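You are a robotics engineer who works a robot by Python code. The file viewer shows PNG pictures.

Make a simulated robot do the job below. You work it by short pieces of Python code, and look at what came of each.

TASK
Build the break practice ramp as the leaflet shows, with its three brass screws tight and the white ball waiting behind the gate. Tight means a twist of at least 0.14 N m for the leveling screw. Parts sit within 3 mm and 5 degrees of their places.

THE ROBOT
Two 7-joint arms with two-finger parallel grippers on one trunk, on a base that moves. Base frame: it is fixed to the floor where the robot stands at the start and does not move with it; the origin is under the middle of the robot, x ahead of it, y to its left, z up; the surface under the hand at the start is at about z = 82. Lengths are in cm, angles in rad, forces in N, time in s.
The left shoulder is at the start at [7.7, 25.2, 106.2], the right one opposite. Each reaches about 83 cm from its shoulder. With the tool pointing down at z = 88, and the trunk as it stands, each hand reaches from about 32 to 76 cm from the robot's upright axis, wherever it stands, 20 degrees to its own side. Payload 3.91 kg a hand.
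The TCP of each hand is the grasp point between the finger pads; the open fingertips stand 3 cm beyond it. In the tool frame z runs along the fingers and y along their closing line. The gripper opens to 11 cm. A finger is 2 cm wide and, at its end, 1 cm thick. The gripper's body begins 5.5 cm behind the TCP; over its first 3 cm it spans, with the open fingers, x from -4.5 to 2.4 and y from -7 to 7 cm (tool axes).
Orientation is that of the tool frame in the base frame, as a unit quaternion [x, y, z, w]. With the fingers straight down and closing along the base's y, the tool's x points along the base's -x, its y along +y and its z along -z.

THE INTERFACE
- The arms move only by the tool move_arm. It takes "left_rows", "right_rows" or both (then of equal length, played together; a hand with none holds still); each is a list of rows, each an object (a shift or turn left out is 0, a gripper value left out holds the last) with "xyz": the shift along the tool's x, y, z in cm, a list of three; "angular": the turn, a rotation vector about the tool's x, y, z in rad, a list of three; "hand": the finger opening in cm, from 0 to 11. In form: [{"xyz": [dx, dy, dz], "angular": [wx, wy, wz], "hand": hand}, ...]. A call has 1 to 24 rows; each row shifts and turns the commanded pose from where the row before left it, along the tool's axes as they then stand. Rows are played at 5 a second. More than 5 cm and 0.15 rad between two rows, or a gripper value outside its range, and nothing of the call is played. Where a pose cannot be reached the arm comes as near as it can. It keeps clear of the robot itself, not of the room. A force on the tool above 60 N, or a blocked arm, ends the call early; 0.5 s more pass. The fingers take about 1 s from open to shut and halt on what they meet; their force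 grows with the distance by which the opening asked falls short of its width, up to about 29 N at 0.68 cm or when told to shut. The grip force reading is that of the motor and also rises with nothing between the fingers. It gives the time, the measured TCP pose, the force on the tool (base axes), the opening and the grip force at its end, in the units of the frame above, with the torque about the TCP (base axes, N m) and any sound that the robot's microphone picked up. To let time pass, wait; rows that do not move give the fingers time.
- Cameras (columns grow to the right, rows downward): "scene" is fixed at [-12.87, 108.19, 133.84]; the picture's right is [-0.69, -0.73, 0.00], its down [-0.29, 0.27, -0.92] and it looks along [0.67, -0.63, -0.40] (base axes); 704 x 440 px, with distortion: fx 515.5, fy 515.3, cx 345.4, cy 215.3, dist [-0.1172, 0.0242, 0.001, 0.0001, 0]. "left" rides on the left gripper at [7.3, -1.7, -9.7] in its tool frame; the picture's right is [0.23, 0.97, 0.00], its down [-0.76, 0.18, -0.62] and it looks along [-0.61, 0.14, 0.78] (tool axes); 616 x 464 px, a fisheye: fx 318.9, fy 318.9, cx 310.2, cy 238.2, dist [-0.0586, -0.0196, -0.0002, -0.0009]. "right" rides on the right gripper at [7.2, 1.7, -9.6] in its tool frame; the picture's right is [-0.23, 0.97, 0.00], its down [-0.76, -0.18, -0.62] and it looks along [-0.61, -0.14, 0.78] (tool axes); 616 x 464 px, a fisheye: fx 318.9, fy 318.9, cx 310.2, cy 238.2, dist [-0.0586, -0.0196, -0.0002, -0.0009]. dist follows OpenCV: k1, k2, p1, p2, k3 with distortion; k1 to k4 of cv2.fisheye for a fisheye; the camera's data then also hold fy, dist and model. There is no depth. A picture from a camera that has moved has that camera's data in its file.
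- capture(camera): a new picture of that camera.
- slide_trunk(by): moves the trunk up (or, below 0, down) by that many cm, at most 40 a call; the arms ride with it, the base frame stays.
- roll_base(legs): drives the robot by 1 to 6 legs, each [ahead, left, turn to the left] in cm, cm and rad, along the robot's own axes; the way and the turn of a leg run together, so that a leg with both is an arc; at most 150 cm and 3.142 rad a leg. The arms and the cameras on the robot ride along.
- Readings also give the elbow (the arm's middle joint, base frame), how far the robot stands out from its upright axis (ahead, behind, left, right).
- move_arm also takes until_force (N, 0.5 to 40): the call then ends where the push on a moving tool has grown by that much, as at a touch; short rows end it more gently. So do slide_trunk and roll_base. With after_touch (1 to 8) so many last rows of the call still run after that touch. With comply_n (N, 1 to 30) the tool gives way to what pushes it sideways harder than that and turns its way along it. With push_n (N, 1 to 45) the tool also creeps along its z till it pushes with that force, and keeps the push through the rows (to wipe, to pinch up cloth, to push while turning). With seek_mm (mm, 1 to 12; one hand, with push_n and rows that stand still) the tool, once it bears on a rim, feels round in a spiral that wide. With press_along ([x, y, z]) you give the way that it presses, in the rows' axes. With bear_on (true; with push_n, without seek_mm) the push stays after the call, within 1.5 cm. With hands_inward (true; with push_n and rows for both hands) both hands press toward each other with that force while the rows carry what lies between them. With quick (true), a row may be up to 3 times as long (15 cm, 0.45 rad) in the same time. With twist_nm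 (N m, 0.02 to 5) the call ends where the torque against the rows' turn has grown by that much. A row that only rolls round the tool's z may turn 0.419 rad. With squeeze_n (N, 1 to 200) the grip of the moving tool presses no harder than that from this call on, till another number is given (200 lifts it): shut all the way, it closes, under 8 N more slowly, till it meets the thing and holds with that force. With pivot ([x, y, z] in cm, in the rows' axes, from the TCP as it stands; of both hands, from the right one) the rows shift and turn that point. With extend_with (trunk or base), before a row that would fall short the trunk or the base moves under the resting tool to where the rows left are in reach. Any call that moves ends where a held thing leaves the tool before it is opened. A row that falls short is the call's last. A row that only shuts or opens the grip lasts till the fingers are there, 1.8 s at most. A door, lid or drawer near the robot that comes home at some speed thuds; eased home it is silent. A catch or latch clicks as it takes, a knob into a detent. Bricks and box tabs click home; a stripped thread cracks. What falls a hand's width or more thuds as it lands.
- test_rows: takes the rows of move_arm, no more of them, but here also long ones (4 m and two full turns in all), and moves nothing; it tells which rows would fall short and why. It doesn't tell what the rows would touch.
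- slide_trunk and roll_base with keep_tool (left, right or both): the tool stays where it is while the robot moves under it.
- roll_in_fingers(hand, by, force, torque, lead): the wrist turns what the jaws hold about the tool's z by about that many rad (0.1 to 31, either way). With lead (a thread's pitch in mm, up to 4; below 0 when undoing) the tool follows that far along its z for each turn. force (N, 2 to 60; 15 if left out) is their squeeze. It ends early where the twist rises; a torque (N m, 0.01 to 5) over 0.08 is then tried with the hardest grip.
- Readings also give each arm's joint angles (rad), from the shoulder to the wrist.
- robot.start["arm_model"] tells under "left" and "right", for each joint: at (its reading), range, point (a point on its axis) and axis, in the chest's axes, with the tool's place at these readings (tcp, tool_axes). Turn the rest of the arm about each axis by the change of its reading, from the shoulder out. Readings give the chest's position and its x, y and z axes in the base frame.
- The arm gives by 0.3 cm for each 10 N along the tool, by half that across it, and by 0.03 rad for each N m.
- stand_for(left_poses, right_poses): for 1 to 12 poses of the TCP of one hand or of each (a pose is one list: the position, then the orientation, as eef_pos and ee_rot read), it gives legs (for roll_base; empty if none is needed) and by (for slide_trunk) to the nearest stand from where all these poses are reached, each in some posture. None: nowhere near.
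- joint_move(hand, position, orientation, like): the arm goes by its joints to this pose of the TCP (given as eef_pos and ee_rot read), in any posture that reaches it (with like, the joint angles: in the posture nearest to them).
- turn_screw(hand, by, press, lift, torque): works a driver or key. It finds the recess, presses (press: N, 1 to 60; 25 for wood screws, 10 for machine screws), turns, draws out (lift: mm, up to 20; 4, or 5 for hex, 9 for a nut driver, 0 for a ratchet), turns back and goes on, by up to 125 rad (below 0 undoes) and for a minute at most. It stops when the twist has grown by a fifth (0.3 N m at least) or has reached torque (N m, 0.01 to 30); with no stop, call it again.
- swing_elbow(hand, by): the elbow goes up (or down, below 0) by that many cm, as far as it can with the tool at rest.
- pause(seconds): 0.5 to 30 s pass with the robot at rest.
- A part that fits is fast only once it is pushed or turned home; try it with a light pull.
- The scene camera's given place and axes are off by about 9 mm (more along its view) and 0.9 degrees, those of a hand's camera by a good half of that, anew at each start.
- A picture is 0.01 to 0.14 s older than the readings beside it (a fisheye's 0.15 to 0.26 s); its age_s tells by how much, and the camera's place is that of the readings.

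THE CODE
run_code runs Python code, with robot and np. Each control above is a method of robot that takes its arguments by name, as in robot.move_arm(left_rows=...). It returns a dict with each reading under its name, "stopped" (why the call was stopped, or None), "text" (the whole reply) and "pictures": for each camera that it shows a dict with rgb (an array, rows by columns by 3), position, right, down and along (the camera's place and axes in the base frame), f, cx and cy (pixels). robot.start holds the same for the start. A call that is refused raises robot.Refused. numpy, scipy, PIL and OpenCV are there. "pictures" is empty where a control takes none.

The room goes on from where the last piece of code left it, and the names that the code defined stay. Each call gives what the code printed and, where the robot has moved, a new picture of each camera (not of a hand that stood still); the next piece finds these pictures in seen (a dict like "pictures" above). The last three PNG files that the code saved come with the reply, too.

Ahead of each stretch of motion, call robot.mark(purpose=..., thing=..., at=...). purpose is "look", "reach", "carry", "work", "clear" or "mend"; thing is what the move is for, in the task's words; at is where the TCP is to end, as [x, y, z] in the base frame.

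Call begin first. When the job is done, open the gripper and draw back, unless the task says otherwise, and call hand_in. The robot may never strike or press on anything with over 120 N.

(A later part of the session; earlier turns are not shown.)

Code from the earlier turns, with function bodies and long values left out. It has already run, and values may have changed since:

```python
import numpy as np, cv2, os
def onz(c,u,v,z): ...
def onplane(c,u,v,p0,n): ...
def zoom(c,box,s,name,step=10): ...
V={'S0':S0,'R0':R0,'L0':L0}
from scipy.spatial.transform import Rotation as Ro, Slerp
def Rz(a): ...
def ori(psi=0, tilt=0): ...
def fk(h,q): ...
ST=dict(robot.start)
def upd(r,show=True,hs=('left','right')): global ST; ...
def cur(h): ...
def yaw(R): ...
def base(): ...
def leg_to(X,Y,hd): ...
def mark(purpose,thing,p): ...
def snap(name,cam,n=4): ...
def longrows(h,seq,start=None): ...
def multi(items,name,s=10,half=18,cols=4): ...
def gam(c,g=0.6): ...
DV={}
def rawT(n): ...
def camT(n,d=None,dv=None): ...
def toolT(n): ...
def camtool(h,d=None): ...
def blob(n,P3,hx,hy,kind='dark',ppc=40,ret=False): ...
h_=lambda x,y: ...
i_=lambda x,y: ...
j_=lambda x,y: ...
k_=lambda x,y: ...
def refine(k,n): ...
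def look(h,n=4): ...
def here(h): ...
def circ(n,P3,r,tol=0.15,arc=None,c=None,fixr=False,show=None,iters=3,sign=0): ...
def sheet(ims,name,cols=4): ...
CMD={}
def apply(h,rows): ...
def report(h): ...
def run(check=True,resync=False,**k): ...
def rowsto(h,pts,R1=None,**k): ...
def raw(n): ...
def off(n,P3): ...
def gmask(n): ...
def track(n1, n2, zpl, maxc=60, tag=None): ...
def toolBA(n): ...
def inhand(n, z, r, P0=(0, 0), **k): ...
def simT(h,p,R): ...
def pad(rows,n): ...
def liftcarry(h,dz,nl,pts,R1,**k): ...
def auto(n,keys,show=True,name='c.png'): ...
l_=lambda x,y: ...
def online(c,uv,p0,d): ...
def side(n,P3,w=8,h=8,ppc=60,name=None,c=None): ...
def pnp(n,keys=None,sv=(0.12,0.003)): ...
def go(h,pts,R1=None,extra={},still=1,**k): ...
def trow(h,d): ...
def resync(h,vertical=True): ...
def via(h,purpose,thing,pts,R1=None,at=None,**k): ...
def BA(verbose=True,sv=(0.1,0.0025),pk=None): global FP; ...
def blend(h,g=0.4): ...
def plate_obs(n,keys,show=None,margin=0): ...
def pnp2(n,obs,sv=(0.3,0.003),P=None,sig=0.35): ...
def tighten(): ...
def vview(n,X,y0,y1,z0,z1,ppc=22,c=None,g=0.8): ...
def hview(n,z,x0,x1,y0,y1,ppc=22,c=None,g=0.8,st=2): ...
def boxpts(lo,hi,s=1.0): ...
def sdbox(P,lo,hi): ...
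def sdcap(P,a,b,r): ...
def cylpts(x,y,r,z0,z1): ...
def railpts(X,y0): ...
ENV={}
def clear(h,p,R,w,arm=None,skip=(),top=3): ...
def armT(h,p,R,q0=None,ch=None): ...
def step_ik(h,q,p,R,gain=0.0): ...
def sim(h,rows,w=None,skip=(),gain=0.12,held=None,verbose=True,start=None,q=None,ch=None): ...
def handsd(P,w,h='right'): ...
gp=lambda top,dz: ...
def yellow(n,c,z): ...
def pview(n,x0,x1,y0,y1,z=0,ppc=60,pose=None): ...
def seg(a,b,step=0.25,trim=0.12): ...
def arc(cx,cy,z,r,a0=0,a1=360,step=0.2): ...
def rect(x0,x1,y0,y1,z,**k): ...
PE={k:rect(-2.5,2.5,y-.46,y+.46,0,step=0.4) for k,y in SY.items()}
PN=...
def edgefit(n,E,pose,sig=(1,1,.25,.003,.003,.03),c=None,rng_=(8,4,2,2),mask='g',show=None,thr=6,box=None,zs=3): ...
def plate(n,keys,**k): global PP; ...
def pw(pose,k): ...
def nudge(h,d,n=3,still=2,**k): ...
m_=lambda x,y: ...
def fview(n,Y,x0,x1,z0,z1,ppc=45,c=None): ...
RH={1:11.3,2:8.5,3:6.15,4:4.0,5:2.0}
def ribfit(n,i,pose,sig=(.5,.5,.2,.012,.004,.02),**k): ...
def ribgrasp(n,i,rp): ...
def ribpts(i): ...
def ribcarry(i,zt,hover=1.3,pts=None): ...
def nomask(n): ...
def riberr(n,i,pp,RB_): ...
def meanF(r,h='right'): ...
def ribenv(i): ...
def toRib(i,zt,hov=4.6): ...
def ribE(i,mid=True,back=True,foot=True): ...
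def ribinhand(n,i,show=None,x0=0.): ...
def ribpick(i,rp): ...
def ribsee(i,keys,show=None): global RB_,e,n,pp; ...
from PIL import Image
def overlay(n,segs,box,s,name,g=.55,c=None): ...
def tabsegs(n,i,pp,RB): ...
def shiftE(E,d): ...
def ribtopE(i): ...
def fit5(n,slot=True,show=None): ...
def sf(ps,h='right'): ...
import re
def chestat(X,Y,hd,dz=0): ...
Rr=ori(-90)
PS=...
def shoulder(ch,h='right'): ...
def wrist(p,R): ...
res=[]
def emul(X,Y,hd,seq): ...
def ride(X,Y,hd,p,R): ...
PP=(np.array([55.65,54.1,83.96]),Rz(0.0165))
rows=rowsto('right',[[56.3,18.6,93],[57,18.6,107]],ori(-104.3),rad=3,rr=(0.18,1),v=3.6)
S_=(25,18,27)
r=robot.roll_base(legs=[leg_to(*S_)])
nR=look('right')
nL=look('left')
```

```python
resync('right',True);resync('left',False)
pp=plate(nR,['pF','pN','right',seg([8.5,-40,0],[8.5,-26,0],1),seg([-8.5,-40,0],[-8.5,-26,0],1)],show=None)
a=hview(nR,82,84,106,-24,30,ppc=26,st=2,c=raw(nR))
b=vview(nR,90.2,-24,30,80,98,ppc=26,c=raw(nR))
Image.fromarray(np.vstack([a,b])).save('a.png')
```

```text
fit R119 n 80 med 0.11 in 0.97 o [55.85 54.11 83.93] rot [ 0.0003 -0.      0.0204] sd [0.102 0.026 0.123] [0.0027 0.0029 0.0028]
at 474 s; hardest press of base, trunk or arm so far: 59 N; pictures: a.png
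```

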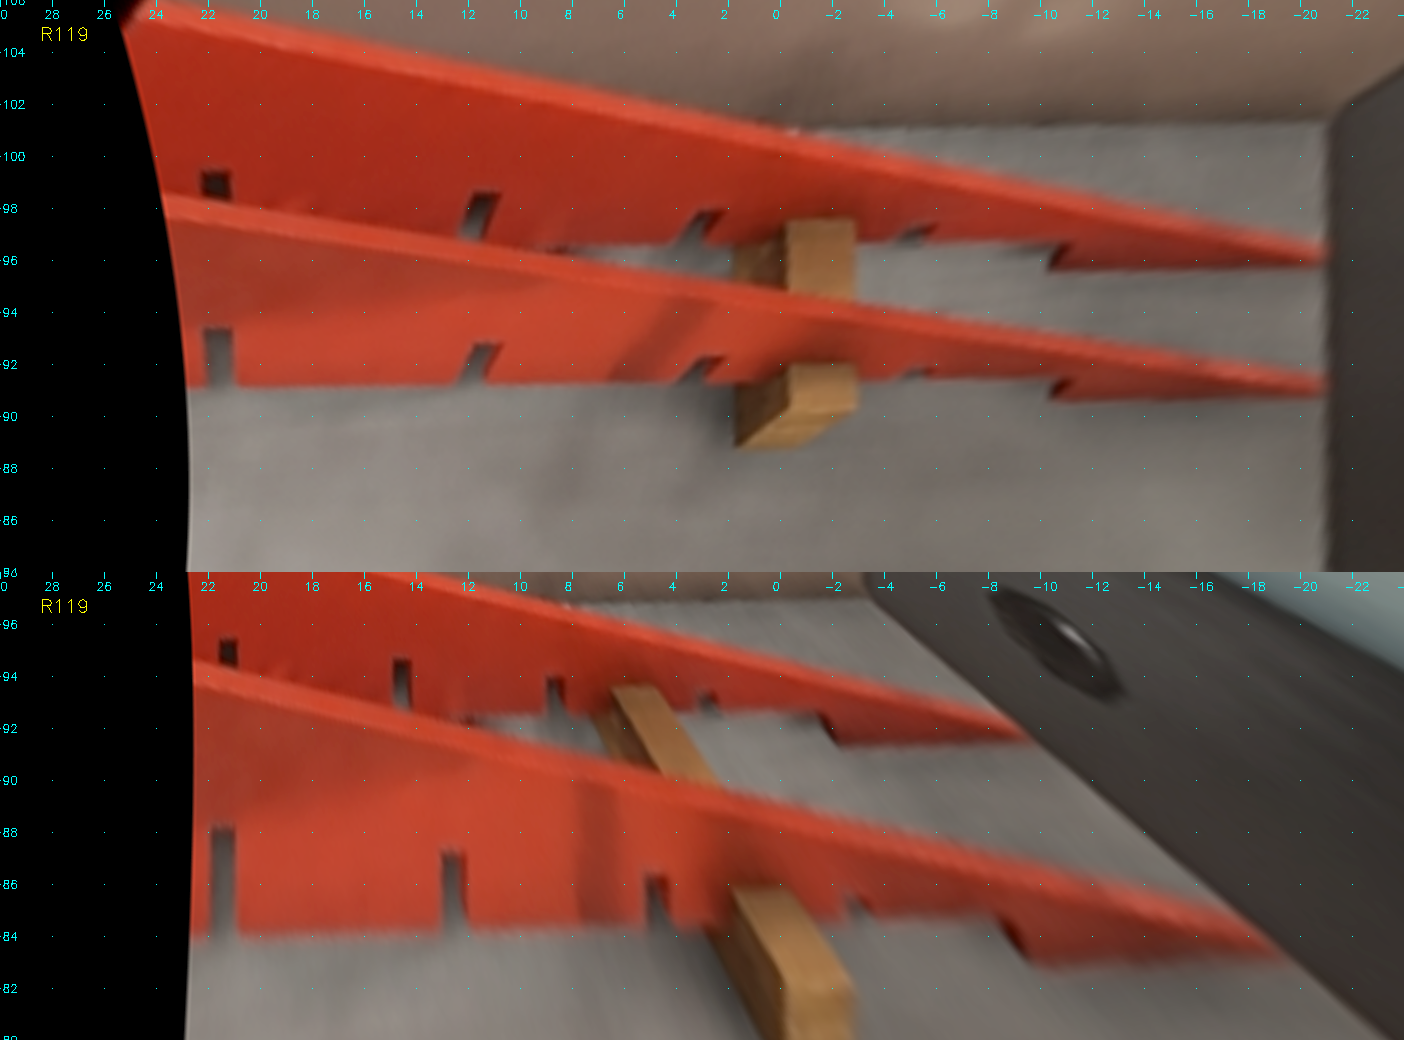

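```python
RM=dict(z0=12.42,sl=0.262,yend=2.6,ynose=-42.2,dn=1.75,nw=0.5,t=0.3)
NY=[0,-10.5,-19.5,-27.5,-35.5];ND=[5.65,4.25,3.08,2.0,0.95]
def ztop(y):return RM['z0']+RM['sl']*y
def railE(face=-1,y0=-50,y1=2.6,top2=True,bottom=True,notch=True,nose=True,end=True,step=.8):
    t=RM['t'];x=face*t;E=[]
    for xx in((x,-x) if top2 else (-x,)):E.append(seg([xx,y0,ztop(y0)],[xx,y1,ztop(y1)],step))
    if bottom:
        ed=[RM['yend']]+[v for y in NY for v in(y+.7,y-.7)]+[RM['ynose']+.3]
        for a,b in zip(ed[::2],ed[1::2]):
            a,b=min(a,y1),max(b,y0)
            if a-b>.5:E.append(seg([x,a,0],[x,b,0],step))
    if notch:
        for y,d in zip(NY,ND):
            if y0<y<y1:
                E.append(seg([x,y-.35,d],[x,y+.35,d],.15))
                E.append(seg([x,y+RM['nw'],.25],[x,y+RM['nw'],d],.3))
                if notch=='both':E.append(seg([x,y-RM['nw'],.25],[x,y-RM['nw'],d],.3))
    if nose and y0<RM['ynose']:E+=[seg([x,RM['ynose'],-RM['dn']],[x,y0,-RM['dn']],step),seg([x,RM['ynose'],-RM['dn']],[x,RM['ynose'],0],.3)]
    if end and y1>=RM['yend']:E.append(seg([x,RM['yend'],0],[x,RM['yend'],ztop(RM['yend'])],.6))
    return np.vstack(E)
sg=(.6,.6,.3,.004,.01,.015)
rN=edgefit(nR,railE(y1=-9.5,y0=-50),(np.array([90.7,31.8,83.85]),Rz(0.008)),sig=sg,rng_=(6,4,3,2,2),show='a.png',zs=5)
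for k in('R2','R11','R54','R58'):
    edgefit(k,railE(),rN,sig=sg,rng_=(5,3,2,2),c=camT(k))
ys=np.arange(-54,2.6,.05);lo=np.where(ys<RM['ynose'],-RM['dn'],0.)
for y,d in zip(NY,ND):lo=np.where(abs(ys-y)<.5,d,lo)
hh=np.clip(ztop(ys)-lo,0,None);print('area',hh.sum()*.05,'com y',(hh*ys).sum()/hh.sum(),'z',(hh*(lo+hh/2)).sum()/hh.sum())
```

```text
fit R119 n 182 med 0.13 in 0.96 o [90.55 31.95 83.72] rot [ 0.0004 -0.0114  0.0093] sd [0.069 0.026 0.13 ] [0.0032 0.0045 0.0021]
fit R2 n 75 med 0.25 in 0.89 o [90.59 31.97 83.81] rot [ 0.0007 -0.0121  0.0049] sd [0.139 0.037 0.156] [0.0036 0.0068 0.0041]
fit R11 n 57 med 0.37 in 0.75 o [90.67 31.93 83.61] rot [ 0.0013 -0.0134  0.0089] sd [0.179 0.034 0.129] [0.0035 0.0082 0.0053]
fit R54 n 116 med 0.24 in 0.78 o [90.21 31.92 83.82] rot [ 0.0011 -0.0093  0.0084] sd [0.021 0.015 0.058] [0.0028 0.0033 0.0017]
fit R58 n 33 med 0.15 in 0.85 o [90.32 31.66 83.85] rot [ 0.0011 -0.0059  0.0047] sd [0.14  0.114 0.19 ] [0.0037 0.0075 0.0119]
area 326.2983299999762 com y -15.678793172189069 z 4.233300936803466
at 474 s; hardest press of base, trunk or arm so far: 59 N; pictures: a.png
```

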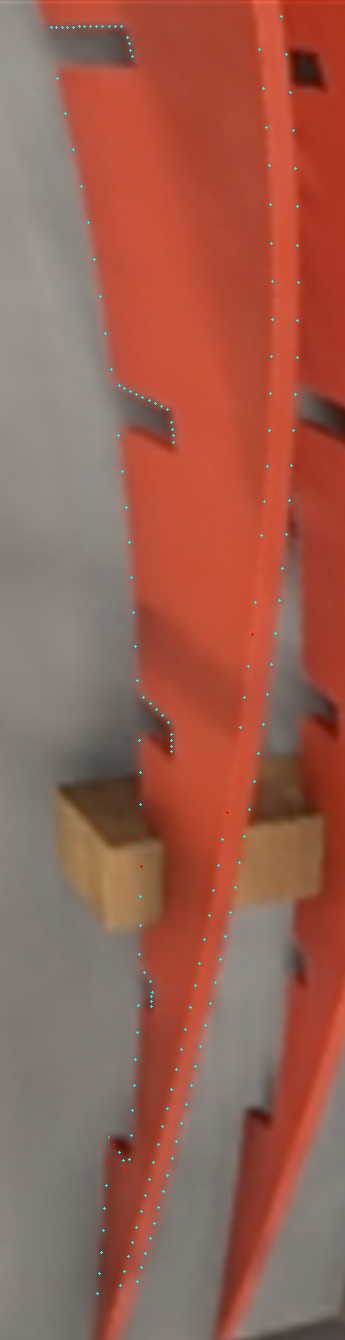

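```python
GY=-15.4;GZ=ztop(GY)-2.0
def railpts(full=True):
    P=[]
    for y in np.arange(-54,2.7,1.0):
        lo=-RM['dn'] if y<RM['ynose'] else 0
        for z in np.arange(lo,max(ztop(y),lo+.1)+.5,1.0):P.append([0,y,min(z,max(ztop(y),lo))])
    return np.array(P)
RP=railpts()
ENV['railN']=rN[0]+RP@rN[1].T;ENV['railF']=rN[0]+[5,0,0]+RP@rN[1].T
g=rN[0]+rN[1]@[0,GY,GZ];print(g)
rows=rowsto('right',[[84,15,107.2],[g[0],g[1],104],g+[0,0,7.0]],ori(-89.5),rad=[4,4],v=3.6,w=2.2)
sim('right',rows,gain=0);sim('right',rows,gain=0.12)
mark('reach','far rail (front one in the holder)',g);run(right_rows=rows+[{}]*3)
nR=look('right')
rN=edgefit(nR,railE(y1=-9.5,y0=-40,bottom=False,notch=False),rN,sig=(.6,.01,.15,.003,.004,.01),rng_=(6,4,3,2,2),show='a.png',zs=4)
Image.fromarray(zoom(gam(V[nR],.7),(200,0,560,340),4,None,20)).save('b.png')
```

```text
[90.61752951 16.54524104 90.09809743]
9 rows; clear [(2.0, 'railN', 8), (3.1, 'wall', 7), (3.3, 'railF', 8), (4.0, 'posts', 0), (4.2, 'arm-wall', 6), (10.5, 'arm-posts', 8)] q [ 1.78  0.76 -1.36  1.39 -1.71  1.63 -0.5 ] elbow end [ 74.  -9. 115.] min z 115.0
9 rows; clear [(2.0, 'railN', 8), (3.1, 'wall', 7), (3.3, 'railF', 8), (4.0, 'posts', 0), (4.2, 'arm-wall', 6), (10.4, 'arm-posts', 8)] q [ 1.77  0.76 -1.34  1.39 -1.72  1.65 -0.5 ] elbow end [ 74.  -9. 114.] min z 114.0
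t 476.9 stopped: None
  right T [90.6  16.81 97.32] yaw -89.6 z [ 0.002  0.007 -1.   ] F [0.3 0.2 0.8] M [-0.01  0.   -0.01] w 2.21 g 0.2 q [ 1.79  0.76 -1.37  1.38 -1.7   1.63 -0.5 ] el [ 73.  -9. 115.]
  | right joints allow a turn about the tool's z of: [3.491, -2.443]
  | hardest press of base, trunk or arm so far: 59 N
  | stops so far: 1
  seen [90.43 16.61 97.32] cmd [90.62 16.55 97.1 ] d [-0.18  0.06  0.23] eef d [-0.02  0.27  0.22] rot d [ 0.0062 -0.0009 -0.0043]
fit R121 n 22 med 0.32 in 0.77 o [90.83 31.95 83.74] rot [ 0.0002 -0.011   0.0033] sd [0.072 0.01  0.146] [0.003  0.004  0.0039]
at 477 s; hardest press of base, trunk or arm so far: 59 N; pictures: scene, right, a.png, b.png
```

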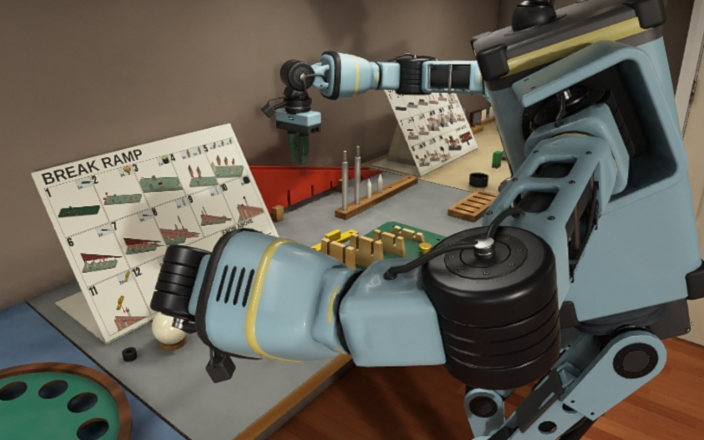

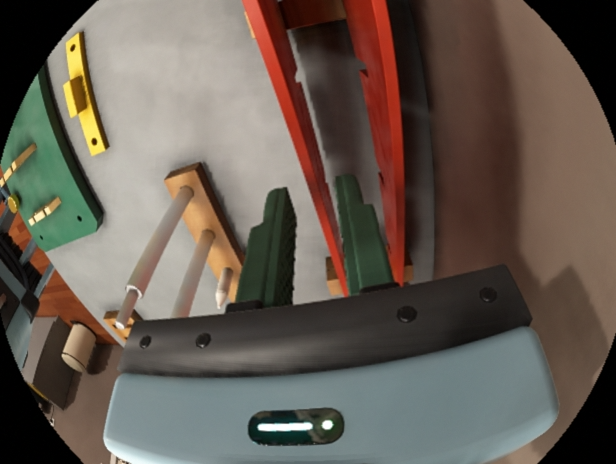

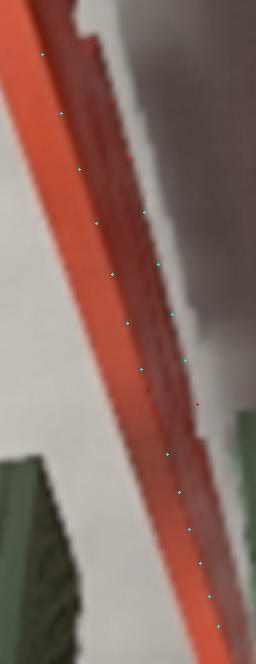

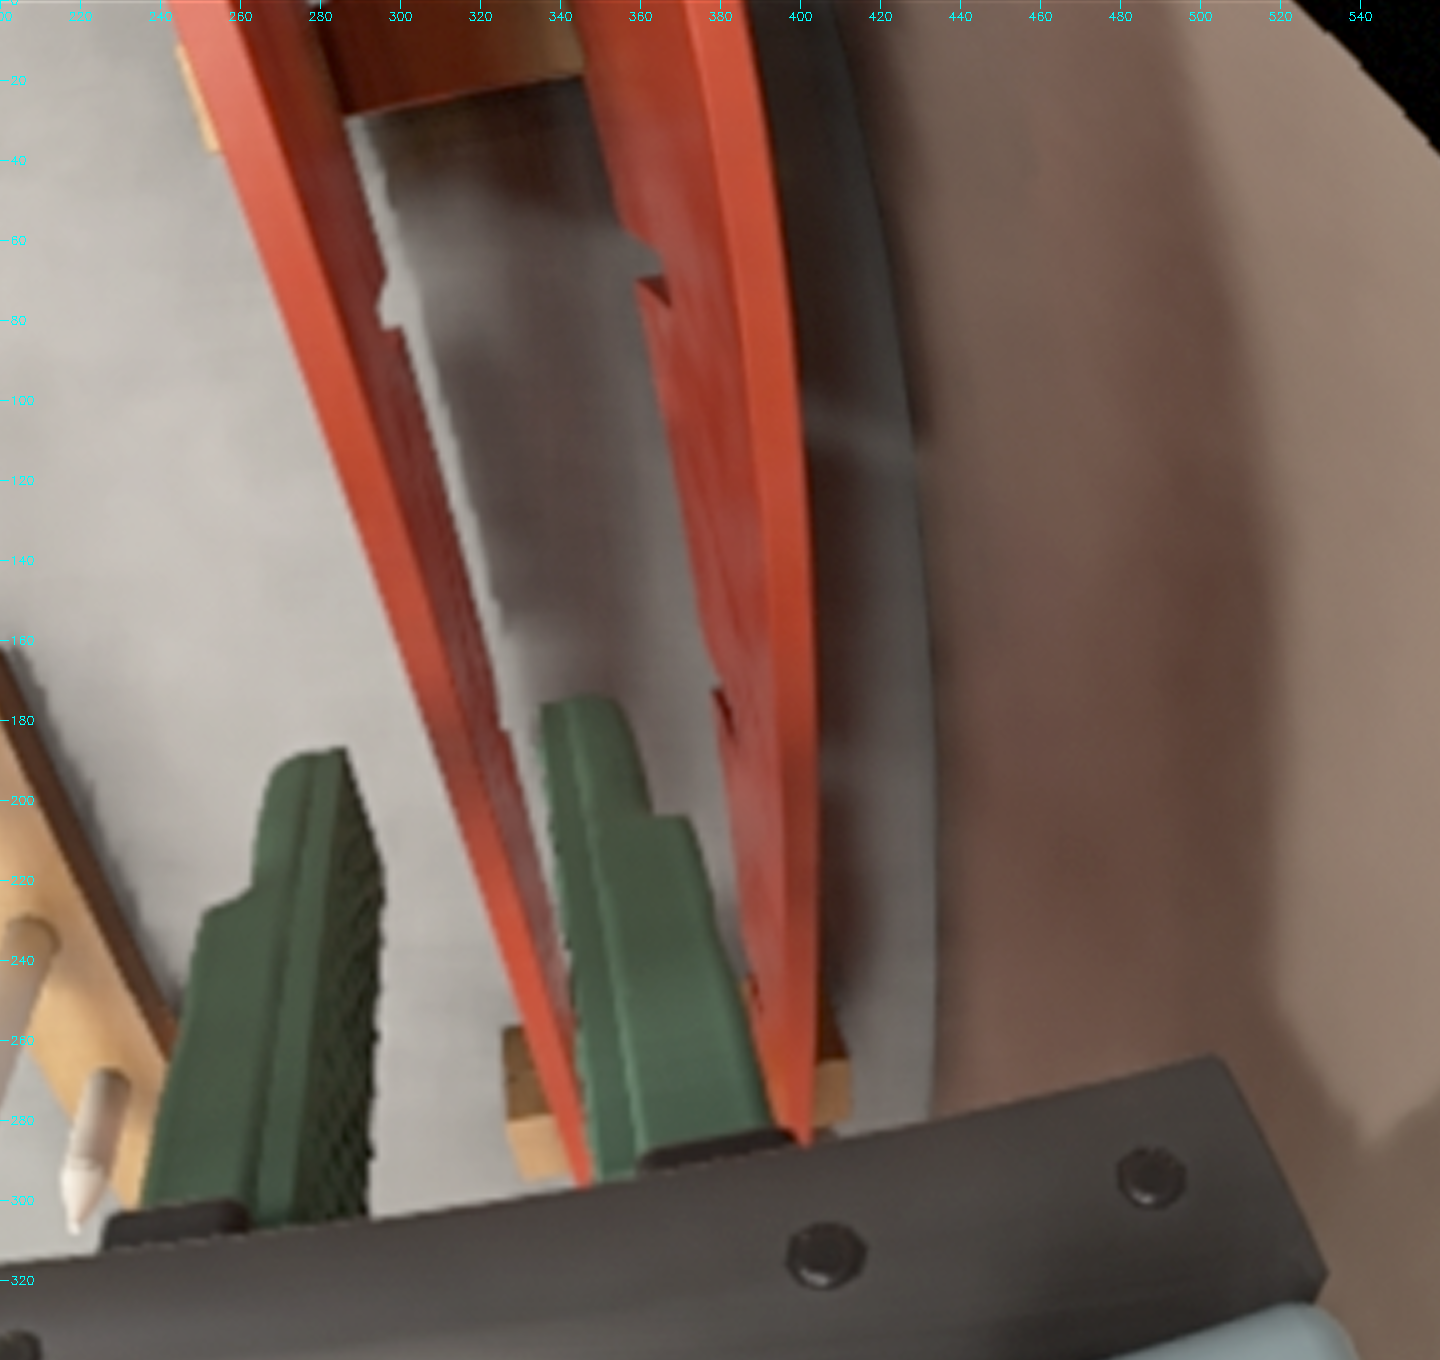

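```python
def bestfit(n,E,pose,dxs=(-.4,-.2,0,.2,.4),ax=np.array([1.,0,0]),**k):
    import io,contextlib
    best=None
    for dx in dxs:
        b=io.StringIO()
        with contextlib.redirect_stdout(b):o=edgefit(n,E,(pose[0]+dx*ax,pose[1]),**{a:v for a,v in k.items() if a!='show'})
        t=b.getvalue();m=re.search(r'n (\d+) med ([\d.]+) in ([\d.]+)',t);sc=int(m[1])*float(m[3])*(1-0.5*float(m[2]))
        if best is None or sc>best[0]:best=(sc,dx)
    return edgefit(n,E,(pose[0]+best[1]*ax,pose[1]),**k)
sg=(.6,.3,.15,.003,.008,.012)
rN=bestfit(nR,railE(face=1,y1=-4,y0=-30,notch=True,step=.5),(np.array([90.45,31.93,83.78]),Ro.from_rotvec([0,-.011,.008]).as_matrix()),sig=sg,rng_=(4,3,2,2),show='a.png',zs=4)
rF=bestfit(nR,railE(face=-1,y1=-4,y0=-30,notch=True,step=.5),(np.array([95.45,31.93,83.78]),Ro.from_rotvec([0,0,.008]).as_matrix()),sig=sg,rng_=(4,3,2,2),show='b.png',zs=4,mask=nomask(nR))
c=raw(nR);print('back edge',[onz(c,u,v,82).round(2) for u,v in((407.5,2),(421.5,60),(429,120),(433.5,200),(433,270))])
p,R=toolT(nR);g=rN[0]+rN[1]@[0,GY,GZ];print('grasp - tool',(g-p).round(2),'yaw tool',yaw(R));print('far',rF[0]+rF[1]@[0,GY,GZ])
```

```text
fit R121 n 126 med 0.24 in 0.89 o [90.04 31.91 83.64] rot [0.0006 0.0009 0.0102] sd [0.022 0.04  0.125] [0.0029 0.0018 0.0012]
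fit R121 n 165 med 0.12 in 0.95 o [95.13 31.95 83.79] rot [ 0.0004 -0.0024  0.0084] sd [0.025 0.032 0.109] [0.0027 0.0021 0.0011]
back edge [array([100.5 ,  26.39,  82.  ]), array([100.66,  20.87,  82.  ]), array([100.64,  15.21,  82.  ]), array([100.67,   6.61,  82.  ]), array([100.81,  -3.54,  82.  ])]
grasp - tool [-0.23 -0.1  -7.31] yaw tool -89.74653377098906
far [95.24271908 16.55109448 90.17192564]
at 477 s; hardest press of base, trunk or arm so far: 59 N; pictures: a.png, b.png
```

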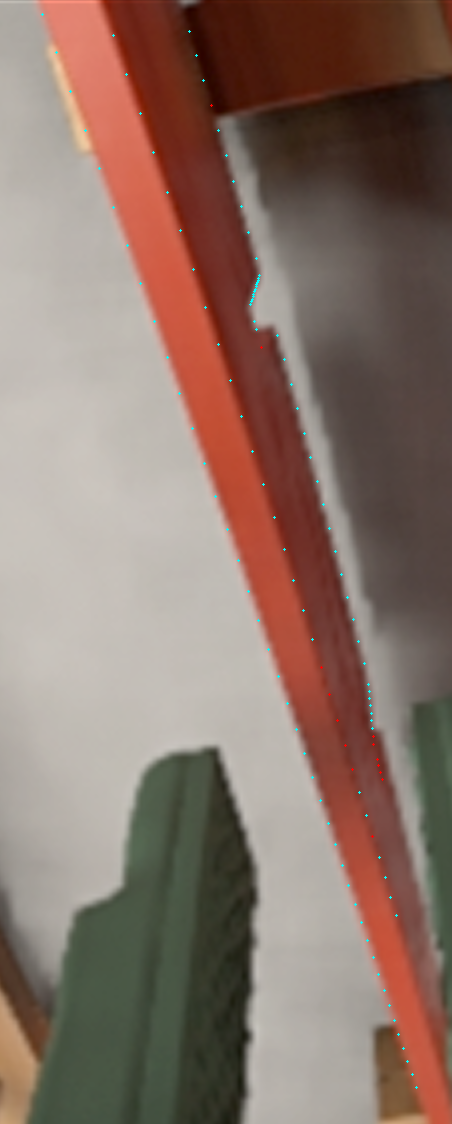

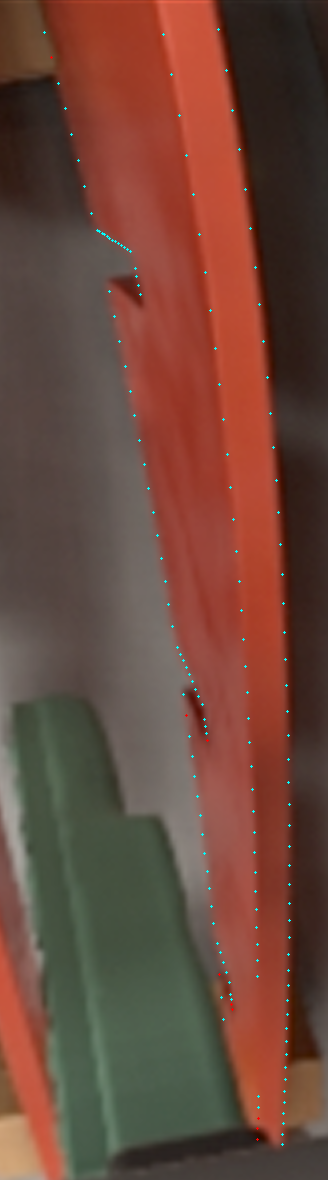

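```python
p0,R0=CMD['right'];tg=p0+(g-p)*[0.8,0.8,1]+[0,0,0.05]
rows=rowsto('right',[[tg[0],tg[1],p0[2]-1.5],tg],Rz(np.radians(0.3))@R0,v=1.9,rad=1.2,rr=(0,.4))+[{},{}]
run(right_rows=rows)
nR=look('right');p,R=toolT(nR)
r2=bestfit(nR,railE(face=1,y1=-6,y0=-14,notch=True,step=.3),(rN[0],rN[1]),sig=(.6,.3,.2,.003,.006,.008),rng_=(4,3,2,2),show='a.png',zs=4,mask=nomask(nR))
eg=R.T@(r2[0]+r2[1]@[0,GY,GZ]-p);print('rail in tool',eg.round(2))
```

```text
t 478.4 stopped: None
  right T [90.24 16.58 89.89] yaw -89.2 z [ 0.     0.006 -1.   ] F [ 0.1 -0.8 -0.9] M [ 0.03 -0.    0.01] w 2.21 g 0.1 q [ 1.67  0.74 -1.4   1.35 -1.76  1.5  -0.52] el [ 73.  -9. 111.]
  | right joints allow a turn about the tool's z of: [3.491, -2.443]
  | hardest press of base, trunk or arm so far: 59 N
  | stops so far: 1
  seen [90.35 16.59 89.84] cmd [90.43 16.47 89.84] d [-0.08  0.12  0.  ] eef d [-0.19  0.12  0.05] rot d [0.0034 0.0013 0.0014]
fit R122 n 91 med 0.13 in 0.93 o [90.31 31.91 83.78] rot [0.0005 0.0002 0.008 ] sd [0.02  0.036 0.063] [0.0029 0.0014 0.0017]
rail in tool [-0.08  0.07 -0.32]
at 478 s; hardest press of base, trunk or arm so far: 59 N; pictures: scene, right, a.png
```

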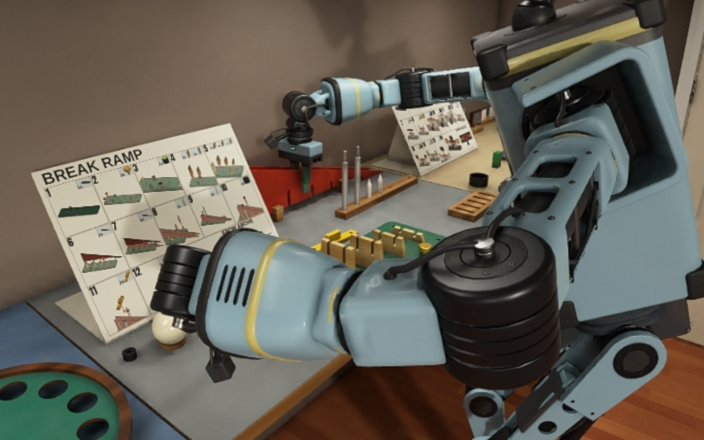

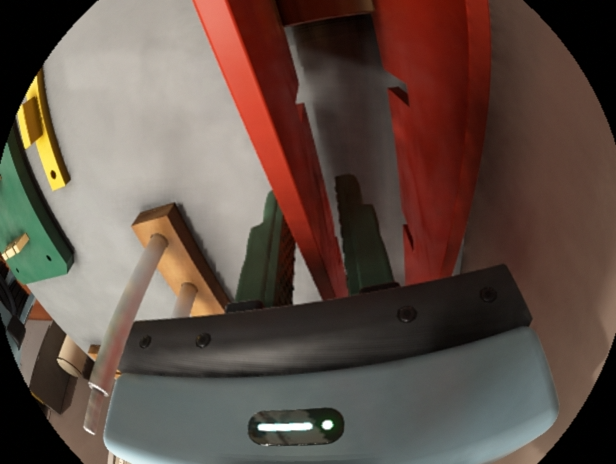

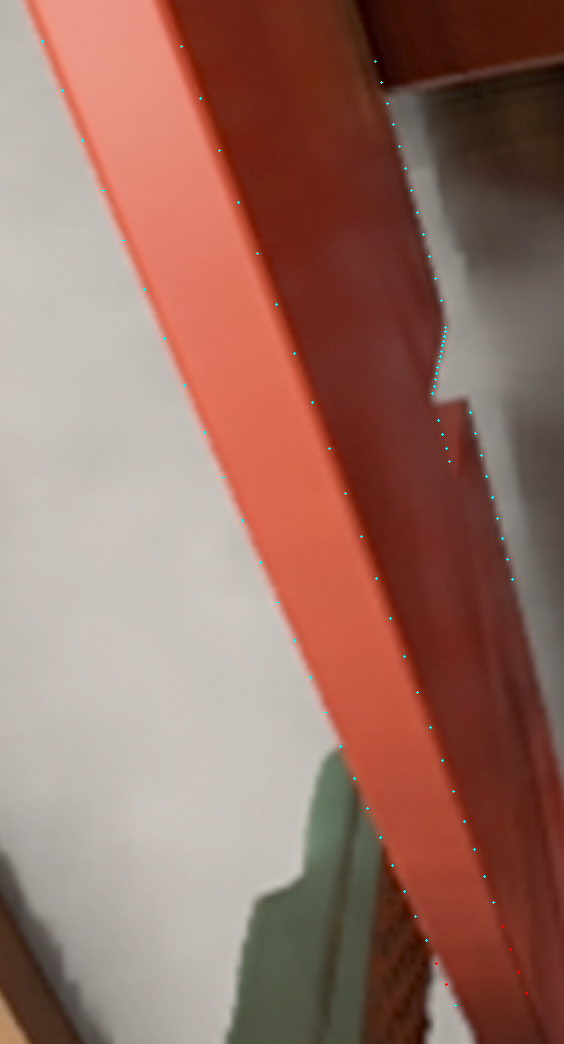

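```python
run(right_rows=[{'hand':0},{}],check=False)
nG=look('right');p,R=toolT(nG)
r3=edgefit(nG,railE(face=1,y1=-6,y0=-14,notch=True,step=.3),r2,sig=(.6,.3,.2,.003,.006,.008),rng_=(5,3,2,2),mask=nomask(nG))
HR=(R.T@(r3[0]-p),R.T@r3[1]);print(HR[0].round(2),Ro.from_matrix(ori(-90)@HR[1]).as_rotvec().round(4))
ENV.pop('railN');HELD=HR[0]+RP@HR[1].T
blend('right',0.4)
sF=pw(PP,'s1')+PP[1]@[1.8,0,0];yw=np.degrees(np.arctan2(PP[1][1,0],PP[1][0,0]));Rp=ori(-90+yw);print(sF,yw)
ph=sF+[0,0,11.3+1.2]-Rp@HR[0];print(ph)
p0=CMD['right'][0]
rows,ps=liftcarry('right',2.4,4,[[p0[0]-.5,p0[1],109],[72,17.5,109],[ph[0]+1,ph[1]-3,ph[2]+3.5],ph],Rp,rad=[7,7,3],v=3.9)
sim('right',rows,gain=0,held=HELD);sim('right',rows,gain=0.12,held=HELD);print(robot.test_rows(right_rows=rows[:24])['text'])
```

```text
t 479.4 stopped: None
  right T [90.28 16.59 89.89] yaw -89.3 z [ 0.003  0.005 -1.   ] F [ 0.7 -0.2  0.1] M [ 0.01 -0.07 -0.06] w 0.58 g 28.8 q [ 1.67  0.74 -1.4   1.35 -1.77  1.5  -0.52] el [ 73.  -9. 111.]
  | right joints allow a turn about the tool's z of: [3.491, -2.443]
  | hardest press of base, trunk or arm so far: 59 N
  | stops so far: 1
  seen [90.39 16.59 89.84] cmd [90.43 16.47 89.84] d [-0.05  0.13  0.01] eef d [-0.15  0.12  0.05] rot d [ 0.0037 -0.0003 -0.0005]
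fit R123 n 92 med 0.14 in 1.00 o [90.2  31.92 83.81] rot [ 0.0008 -0.0017  0.009 ] sd [0.019 0.033 0.061] [0.0029 0.0014 0.0016]
[15.3   0.02  6.09] [-0.0029 -0.0014 -0.0045]
[57.44975498 54.12969865 83.96      ] 0.9453803619658582
[ 57.68366663  38.827321   102.55434093]
22 rows; clear [(0.2, 'held-blocks', 1), (1.3, 'held-R1', 21), (2.1, 'held-leaf2', 8), (2.9, 'railF', 0), (3.2, 'held-posts', 11), (3.4, 'wall', 0)] q [ 1.9   0.14 -1.42  1.8  -1.59  1.72  0.55] elbow end [ 71.  12. 117.] min z 112.0
22 rows; clear [(0.2, 'held-blocks', 1), (1.3, 'held-R1', 21), (2.1, 'held-leaf2', 8), (2.9, 'railF', 0), (3.2, 'held-posts', 11), (3.4, 'wall', 0)] q [ 1.93  0.14 -1.45  1.8  -1.57  1.69  0.55] elbow end [ 71.  11. 118.] min z 112.0
every row is in reach
at 479 s; hardest press of base, trunk or arm so far: 59 N; pictures: scene, right
```

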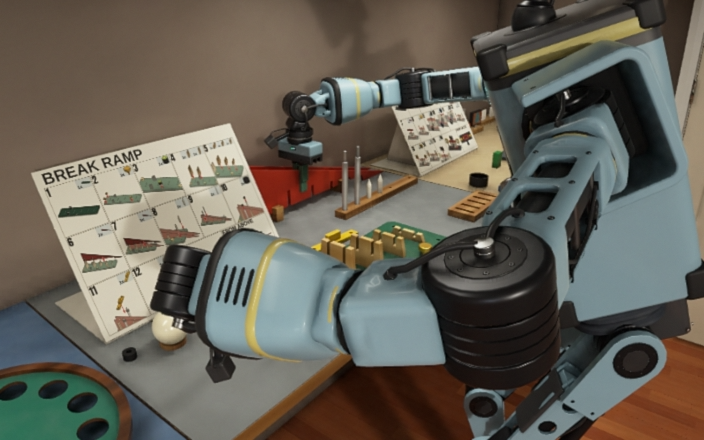

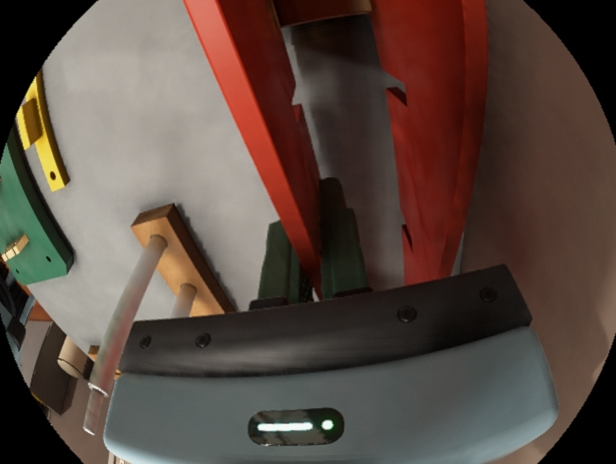

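```python
mark('carry','far rail',ph-[0,0,12.5])
run(right_rows=[trow('right',[0,0,d]) for d in(.3,.6,.8,.9,.6)]+[{},{}],check=False)
n=look('right');p,R=toolT(n)
r3=edgefit(n,railE(face=1,y1=-6,y0=-14,notch=True,step=.3),(p+R@HR[0],R@HR[1]),sig=(.6,.3,.2,.006,.006,.008),rng_=(5,3,2,2),mask=nomask(n))
HR=(R.T@(r3[0]-p),R.T@r3[1]);print(HR[0].round(2),Ro.from_matrix(ori(-90)@HR[1]).as_rotvec().round(4))
snap('S7','scene');Image.fromarray(zoom(gam(V['S7'],.7),(230,70,430,230),6,None,10)).save('a.png')
L2=ENV['leaf2'];print(L2.min(0),L2.max(0))
```

```text
t 480.9 stopped: None
  right T [90.13 16.57 93.38] yaw -89.2 z [ 0.     0.006 -1.   ] F [ 0.9  0.1 -0.7] M [-0.01  0.05  0.01] w 0.58 g 28.9 q [ 1.72  0.76 -1.38  1.39 -1.74  1.56 -0.5 ] el [ 73.  -9. 113.]
  | right joints allow a turn about the tool's z of: [3.491, -2.443]
  | hardest press of base, trunk or arm so far: 59 N
  | stops so far: 1
  seen [90.13 16.42 93.24] cmd [90.33 16.59 93.07] d [-0.21 -0.17  0.17] eef d [-0.21 -0.02  0.31] rot d [0.0021 0.0027 0.0012]
fit R124 n 88 med 0.13 in 1.00 o [89.9  31.74 87.19] rot [0.0023 0.0007 0.0103] sd [0.022 0.034 0.069] [0.0052 0.0014 0.002 ]
[1.53e+01 1.00e-02 6.11e+00] [-0.0016 -0.0013 -0.0046]
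[ 81. -60.  82.] [ 93. -24. 104.]
at 481 s; hardest press of base, trunk or arm so far: 59 N; pictures: scene, right, a.png
```

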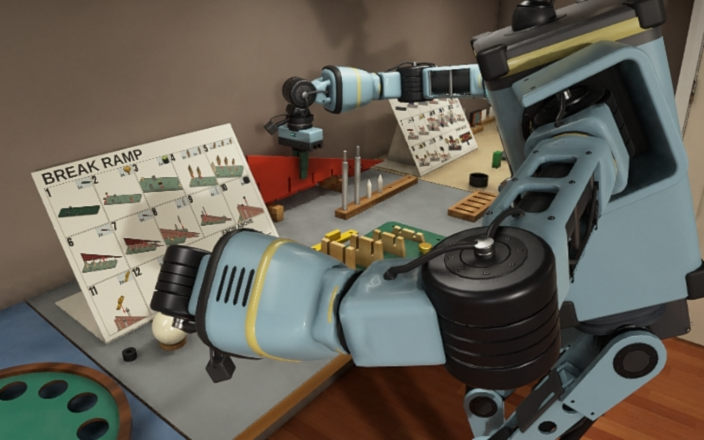

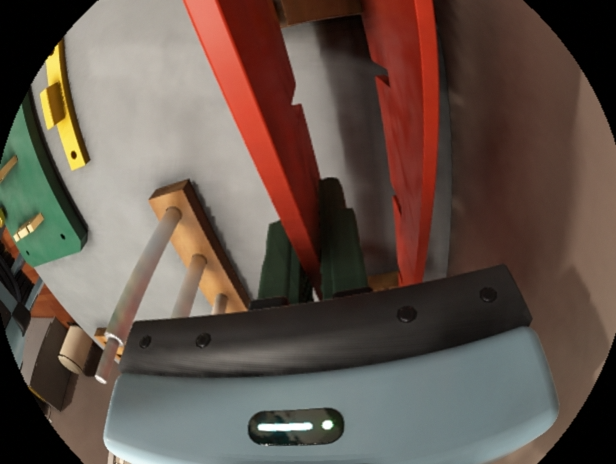

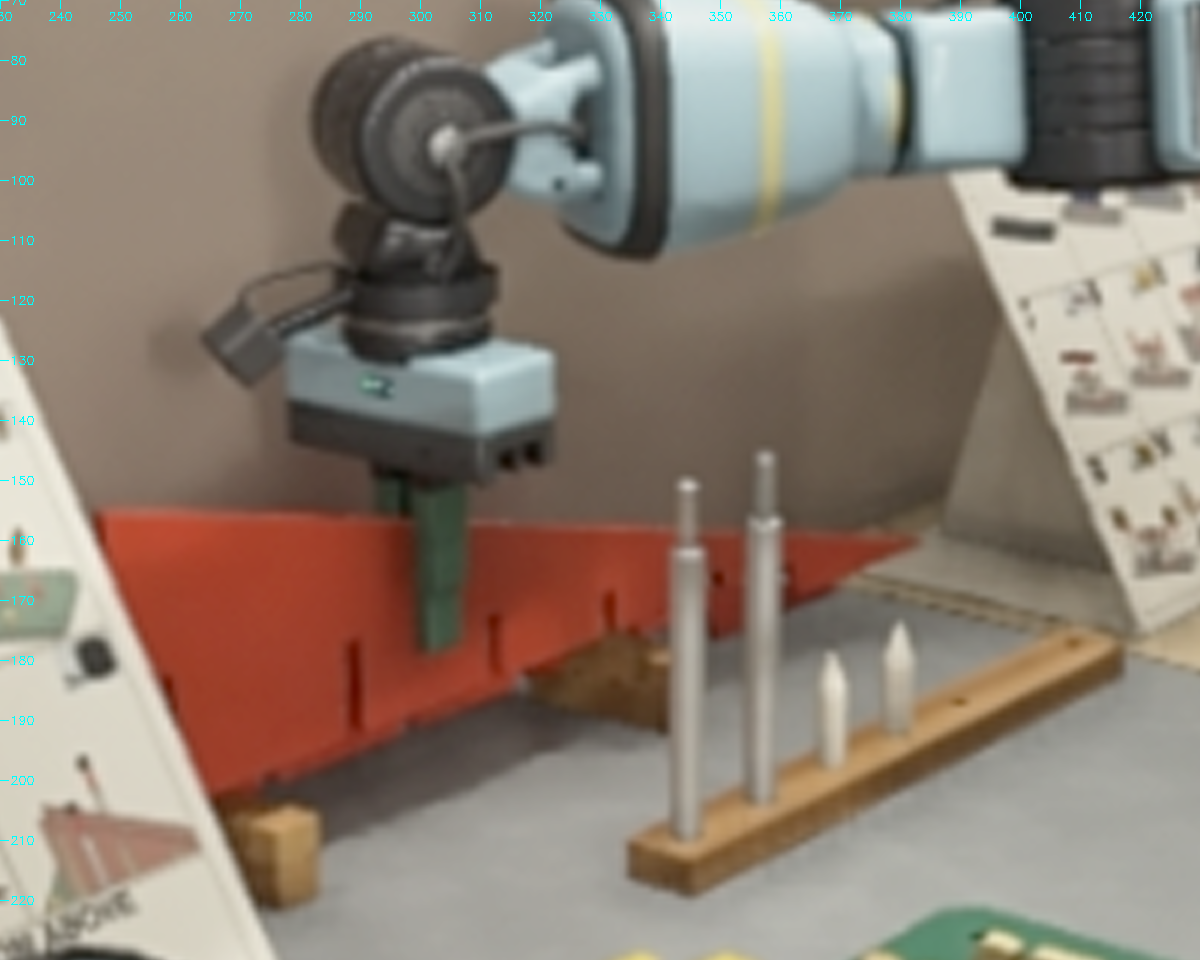

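```python
c=camT('S7');print('nose tip',onplane(c,382.8,160.3,[90.5,0,0],np.array([1.,0,0])).round(1),'leaflet2 corner',onz(c,419,175.5,82).round(1))
HELD=HR[0]+RP@HR[1].T
ph=sF+[0,0,11.3+1.2]-Rp@HR[0];p0=CMD['right'][0]
rows=rowsto('right',[[p0[0]-.3,p0[1]+.8,109.2],[72,18,109.2],[ph[0]+.8,ph[1]-3,ph[2]+3.2],ph],Rp,rad=[7,7,3],v=3.7)
sim('right',rows,gain=0,held=HELD)
run(right_rows=pad(rows,min(24,len(rows)+3)))
nR=look('right');nL=look('left');DV[nL]=DV['L15'].copy();print(nR,nL)
```

```text
nose tip [ 90.5 -21.1  85.5] leaflet2 corner [ 79.2 -24.8  82. ]
18 rows; clear [(1.3, 'held-R1', 17), (2.6, 'held-blocks', 0), (2.8, 'held-leaf2', 4), (3.3, 'held-posts', 7), (3.4, 'held-leaf', 4), (3.4, 'wall', 0)] q [ 1.9   0.14 -1.42  1.8  -1.59  1.72  0.55] elbow end [ 71.  12. 117.] min z 113.0
t 485.2 stopped: None
  right T [ 57.75  38.87 102.61] yaw -89.2 z [-0.001  0.002 -1.   ] F [-0.2  0.9 -1.9] M [-0.03  0.02  0.  ] w 0.58 g 29.0 q [ 1.99  0.14 -1.51  1.8  -1.52  1.63  0.54] el [ 72.  11. 120.]
  | right joints allow a turn about the tool's z of: [2.443, -3.491]
  | hardest press of base, trunk or arm so far: 59 N
  | stops so far: 1
  seen [ 57.83  38.78 102.7 ] cmd [ 57.69  38.83 102.57] d [ 0.14 -0.05  0.13] eef d [0.06 0.04 0.04] rot d [-0.0011  0.0014 -0.0013]
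R125 L126
at 485 s; hardest press of base, trunk or arm so far: 59 N; pictures: scene, right
```

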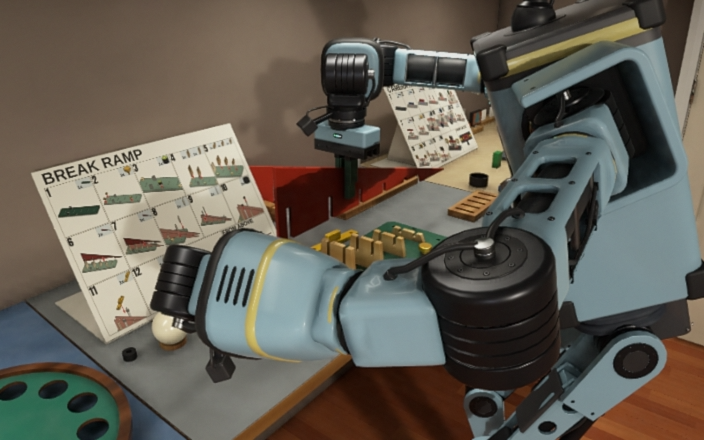

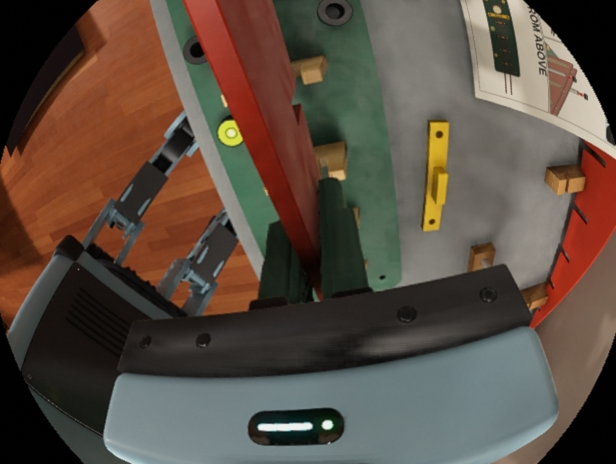

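```python
def railhand(n,show=None):
    global HR
    p,R=toolT(n)
    r3=edgefit(n,railE(face=1,y1=-6,y0=-14,notch=True,step=.3),(p+R@HR[0],R@HR[1]),sig=(.6,.3,.2,.006,.006,.008),rng_=(5,3,2,2),mask=nomask(n),show=show)
    HR=(R.T@(r3[0]-p),R.T@r3[1]);print('in hand',HR[0].round(2),Ro.from_matrix(ori(-90)@HR[1]).as_rotvec().round(4));return r3
def ribfarE(i):
    H=RH[i];t=.452;y=PN['s%d'%i][1]
    return shiftE(np.vstack([seg([2.2,t,H],[3.38,t,H],.15),seg([2.2,-t,H],[3.38,-t,H],.15),seg([3.38,-t,H],[3.38,t,H],.12),seg([4.2,t,0],[3.38,t,H],.5),seg([4.2,t,0],[2.6,t,0],.25)]),[0,y,0])
rr=railhand(nR)
EPL=np.vstack([PE['kF'],PE['pF'],seg([8.5,-5,0],[8.5,-39,0],1),seg([-8.5,-2,0],[-8.5,-30,0],1),ribfarE(2),ribfarE(3)])
pp=edgefit(nR,EPL,PP,sig=(.5,.5,.2,.003,.003,.01),rng_=(5,3,2,2),mask=nomask(nR),show='a.png',zs=4)
def railerr(rr,pp,xs):
    o=pp[1].T@(rr[0]-pp[0]);Rr_=pp[1].T@rr[1];rv=Ro.from_matrix(Rr_).as_rotvec()
    xs_=[(o+Rr_@[0,y,d])[0]-xs for y,d in zip(NY,ND)]
    print('rail rel. plate: y %.2f z %.2f'%(o[1],o[2]),'x at notch tops',np.round(xs_,2),'rot',rv.round(4));return o,rv,np.array(xs_)
railerr(rr,pp,1.8)
Image.fromarray(zoom(gam(V[nL],.7),(160,40,400,300),5,None,20)).save('b.png')
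```

```text
fit R125 n 89 med 0.19 in 0.97 o [57.6  54.13 96.78] rot [-0.0039  0.0031  0.0141] sd [0.022 0.039 0.069] [0.0053 0.0015 0.002 ]
in hand [1.536e+01 1.000e-02 5.910e+00] [-0.0028  0.0017 -0.0011]
fit R125 n 184 med 0.25 in 0.88 o [55.76 54.15 84.01] rot [0.0012 0.002  0.0188] sd [0.019 0.02  0.051] [0.0016 0.0017 0.001 ]
rail rel. plate: y -0.04 z 12.77 x at notch tops [ 0.02 -0.03 -0.07 -0.11 -0.15] rot [-0.0051  0.0012 -0.0047]
at 485 s; hardest press of base, trunk or arm so far: 59 N; pictures: a.png, b.png
```

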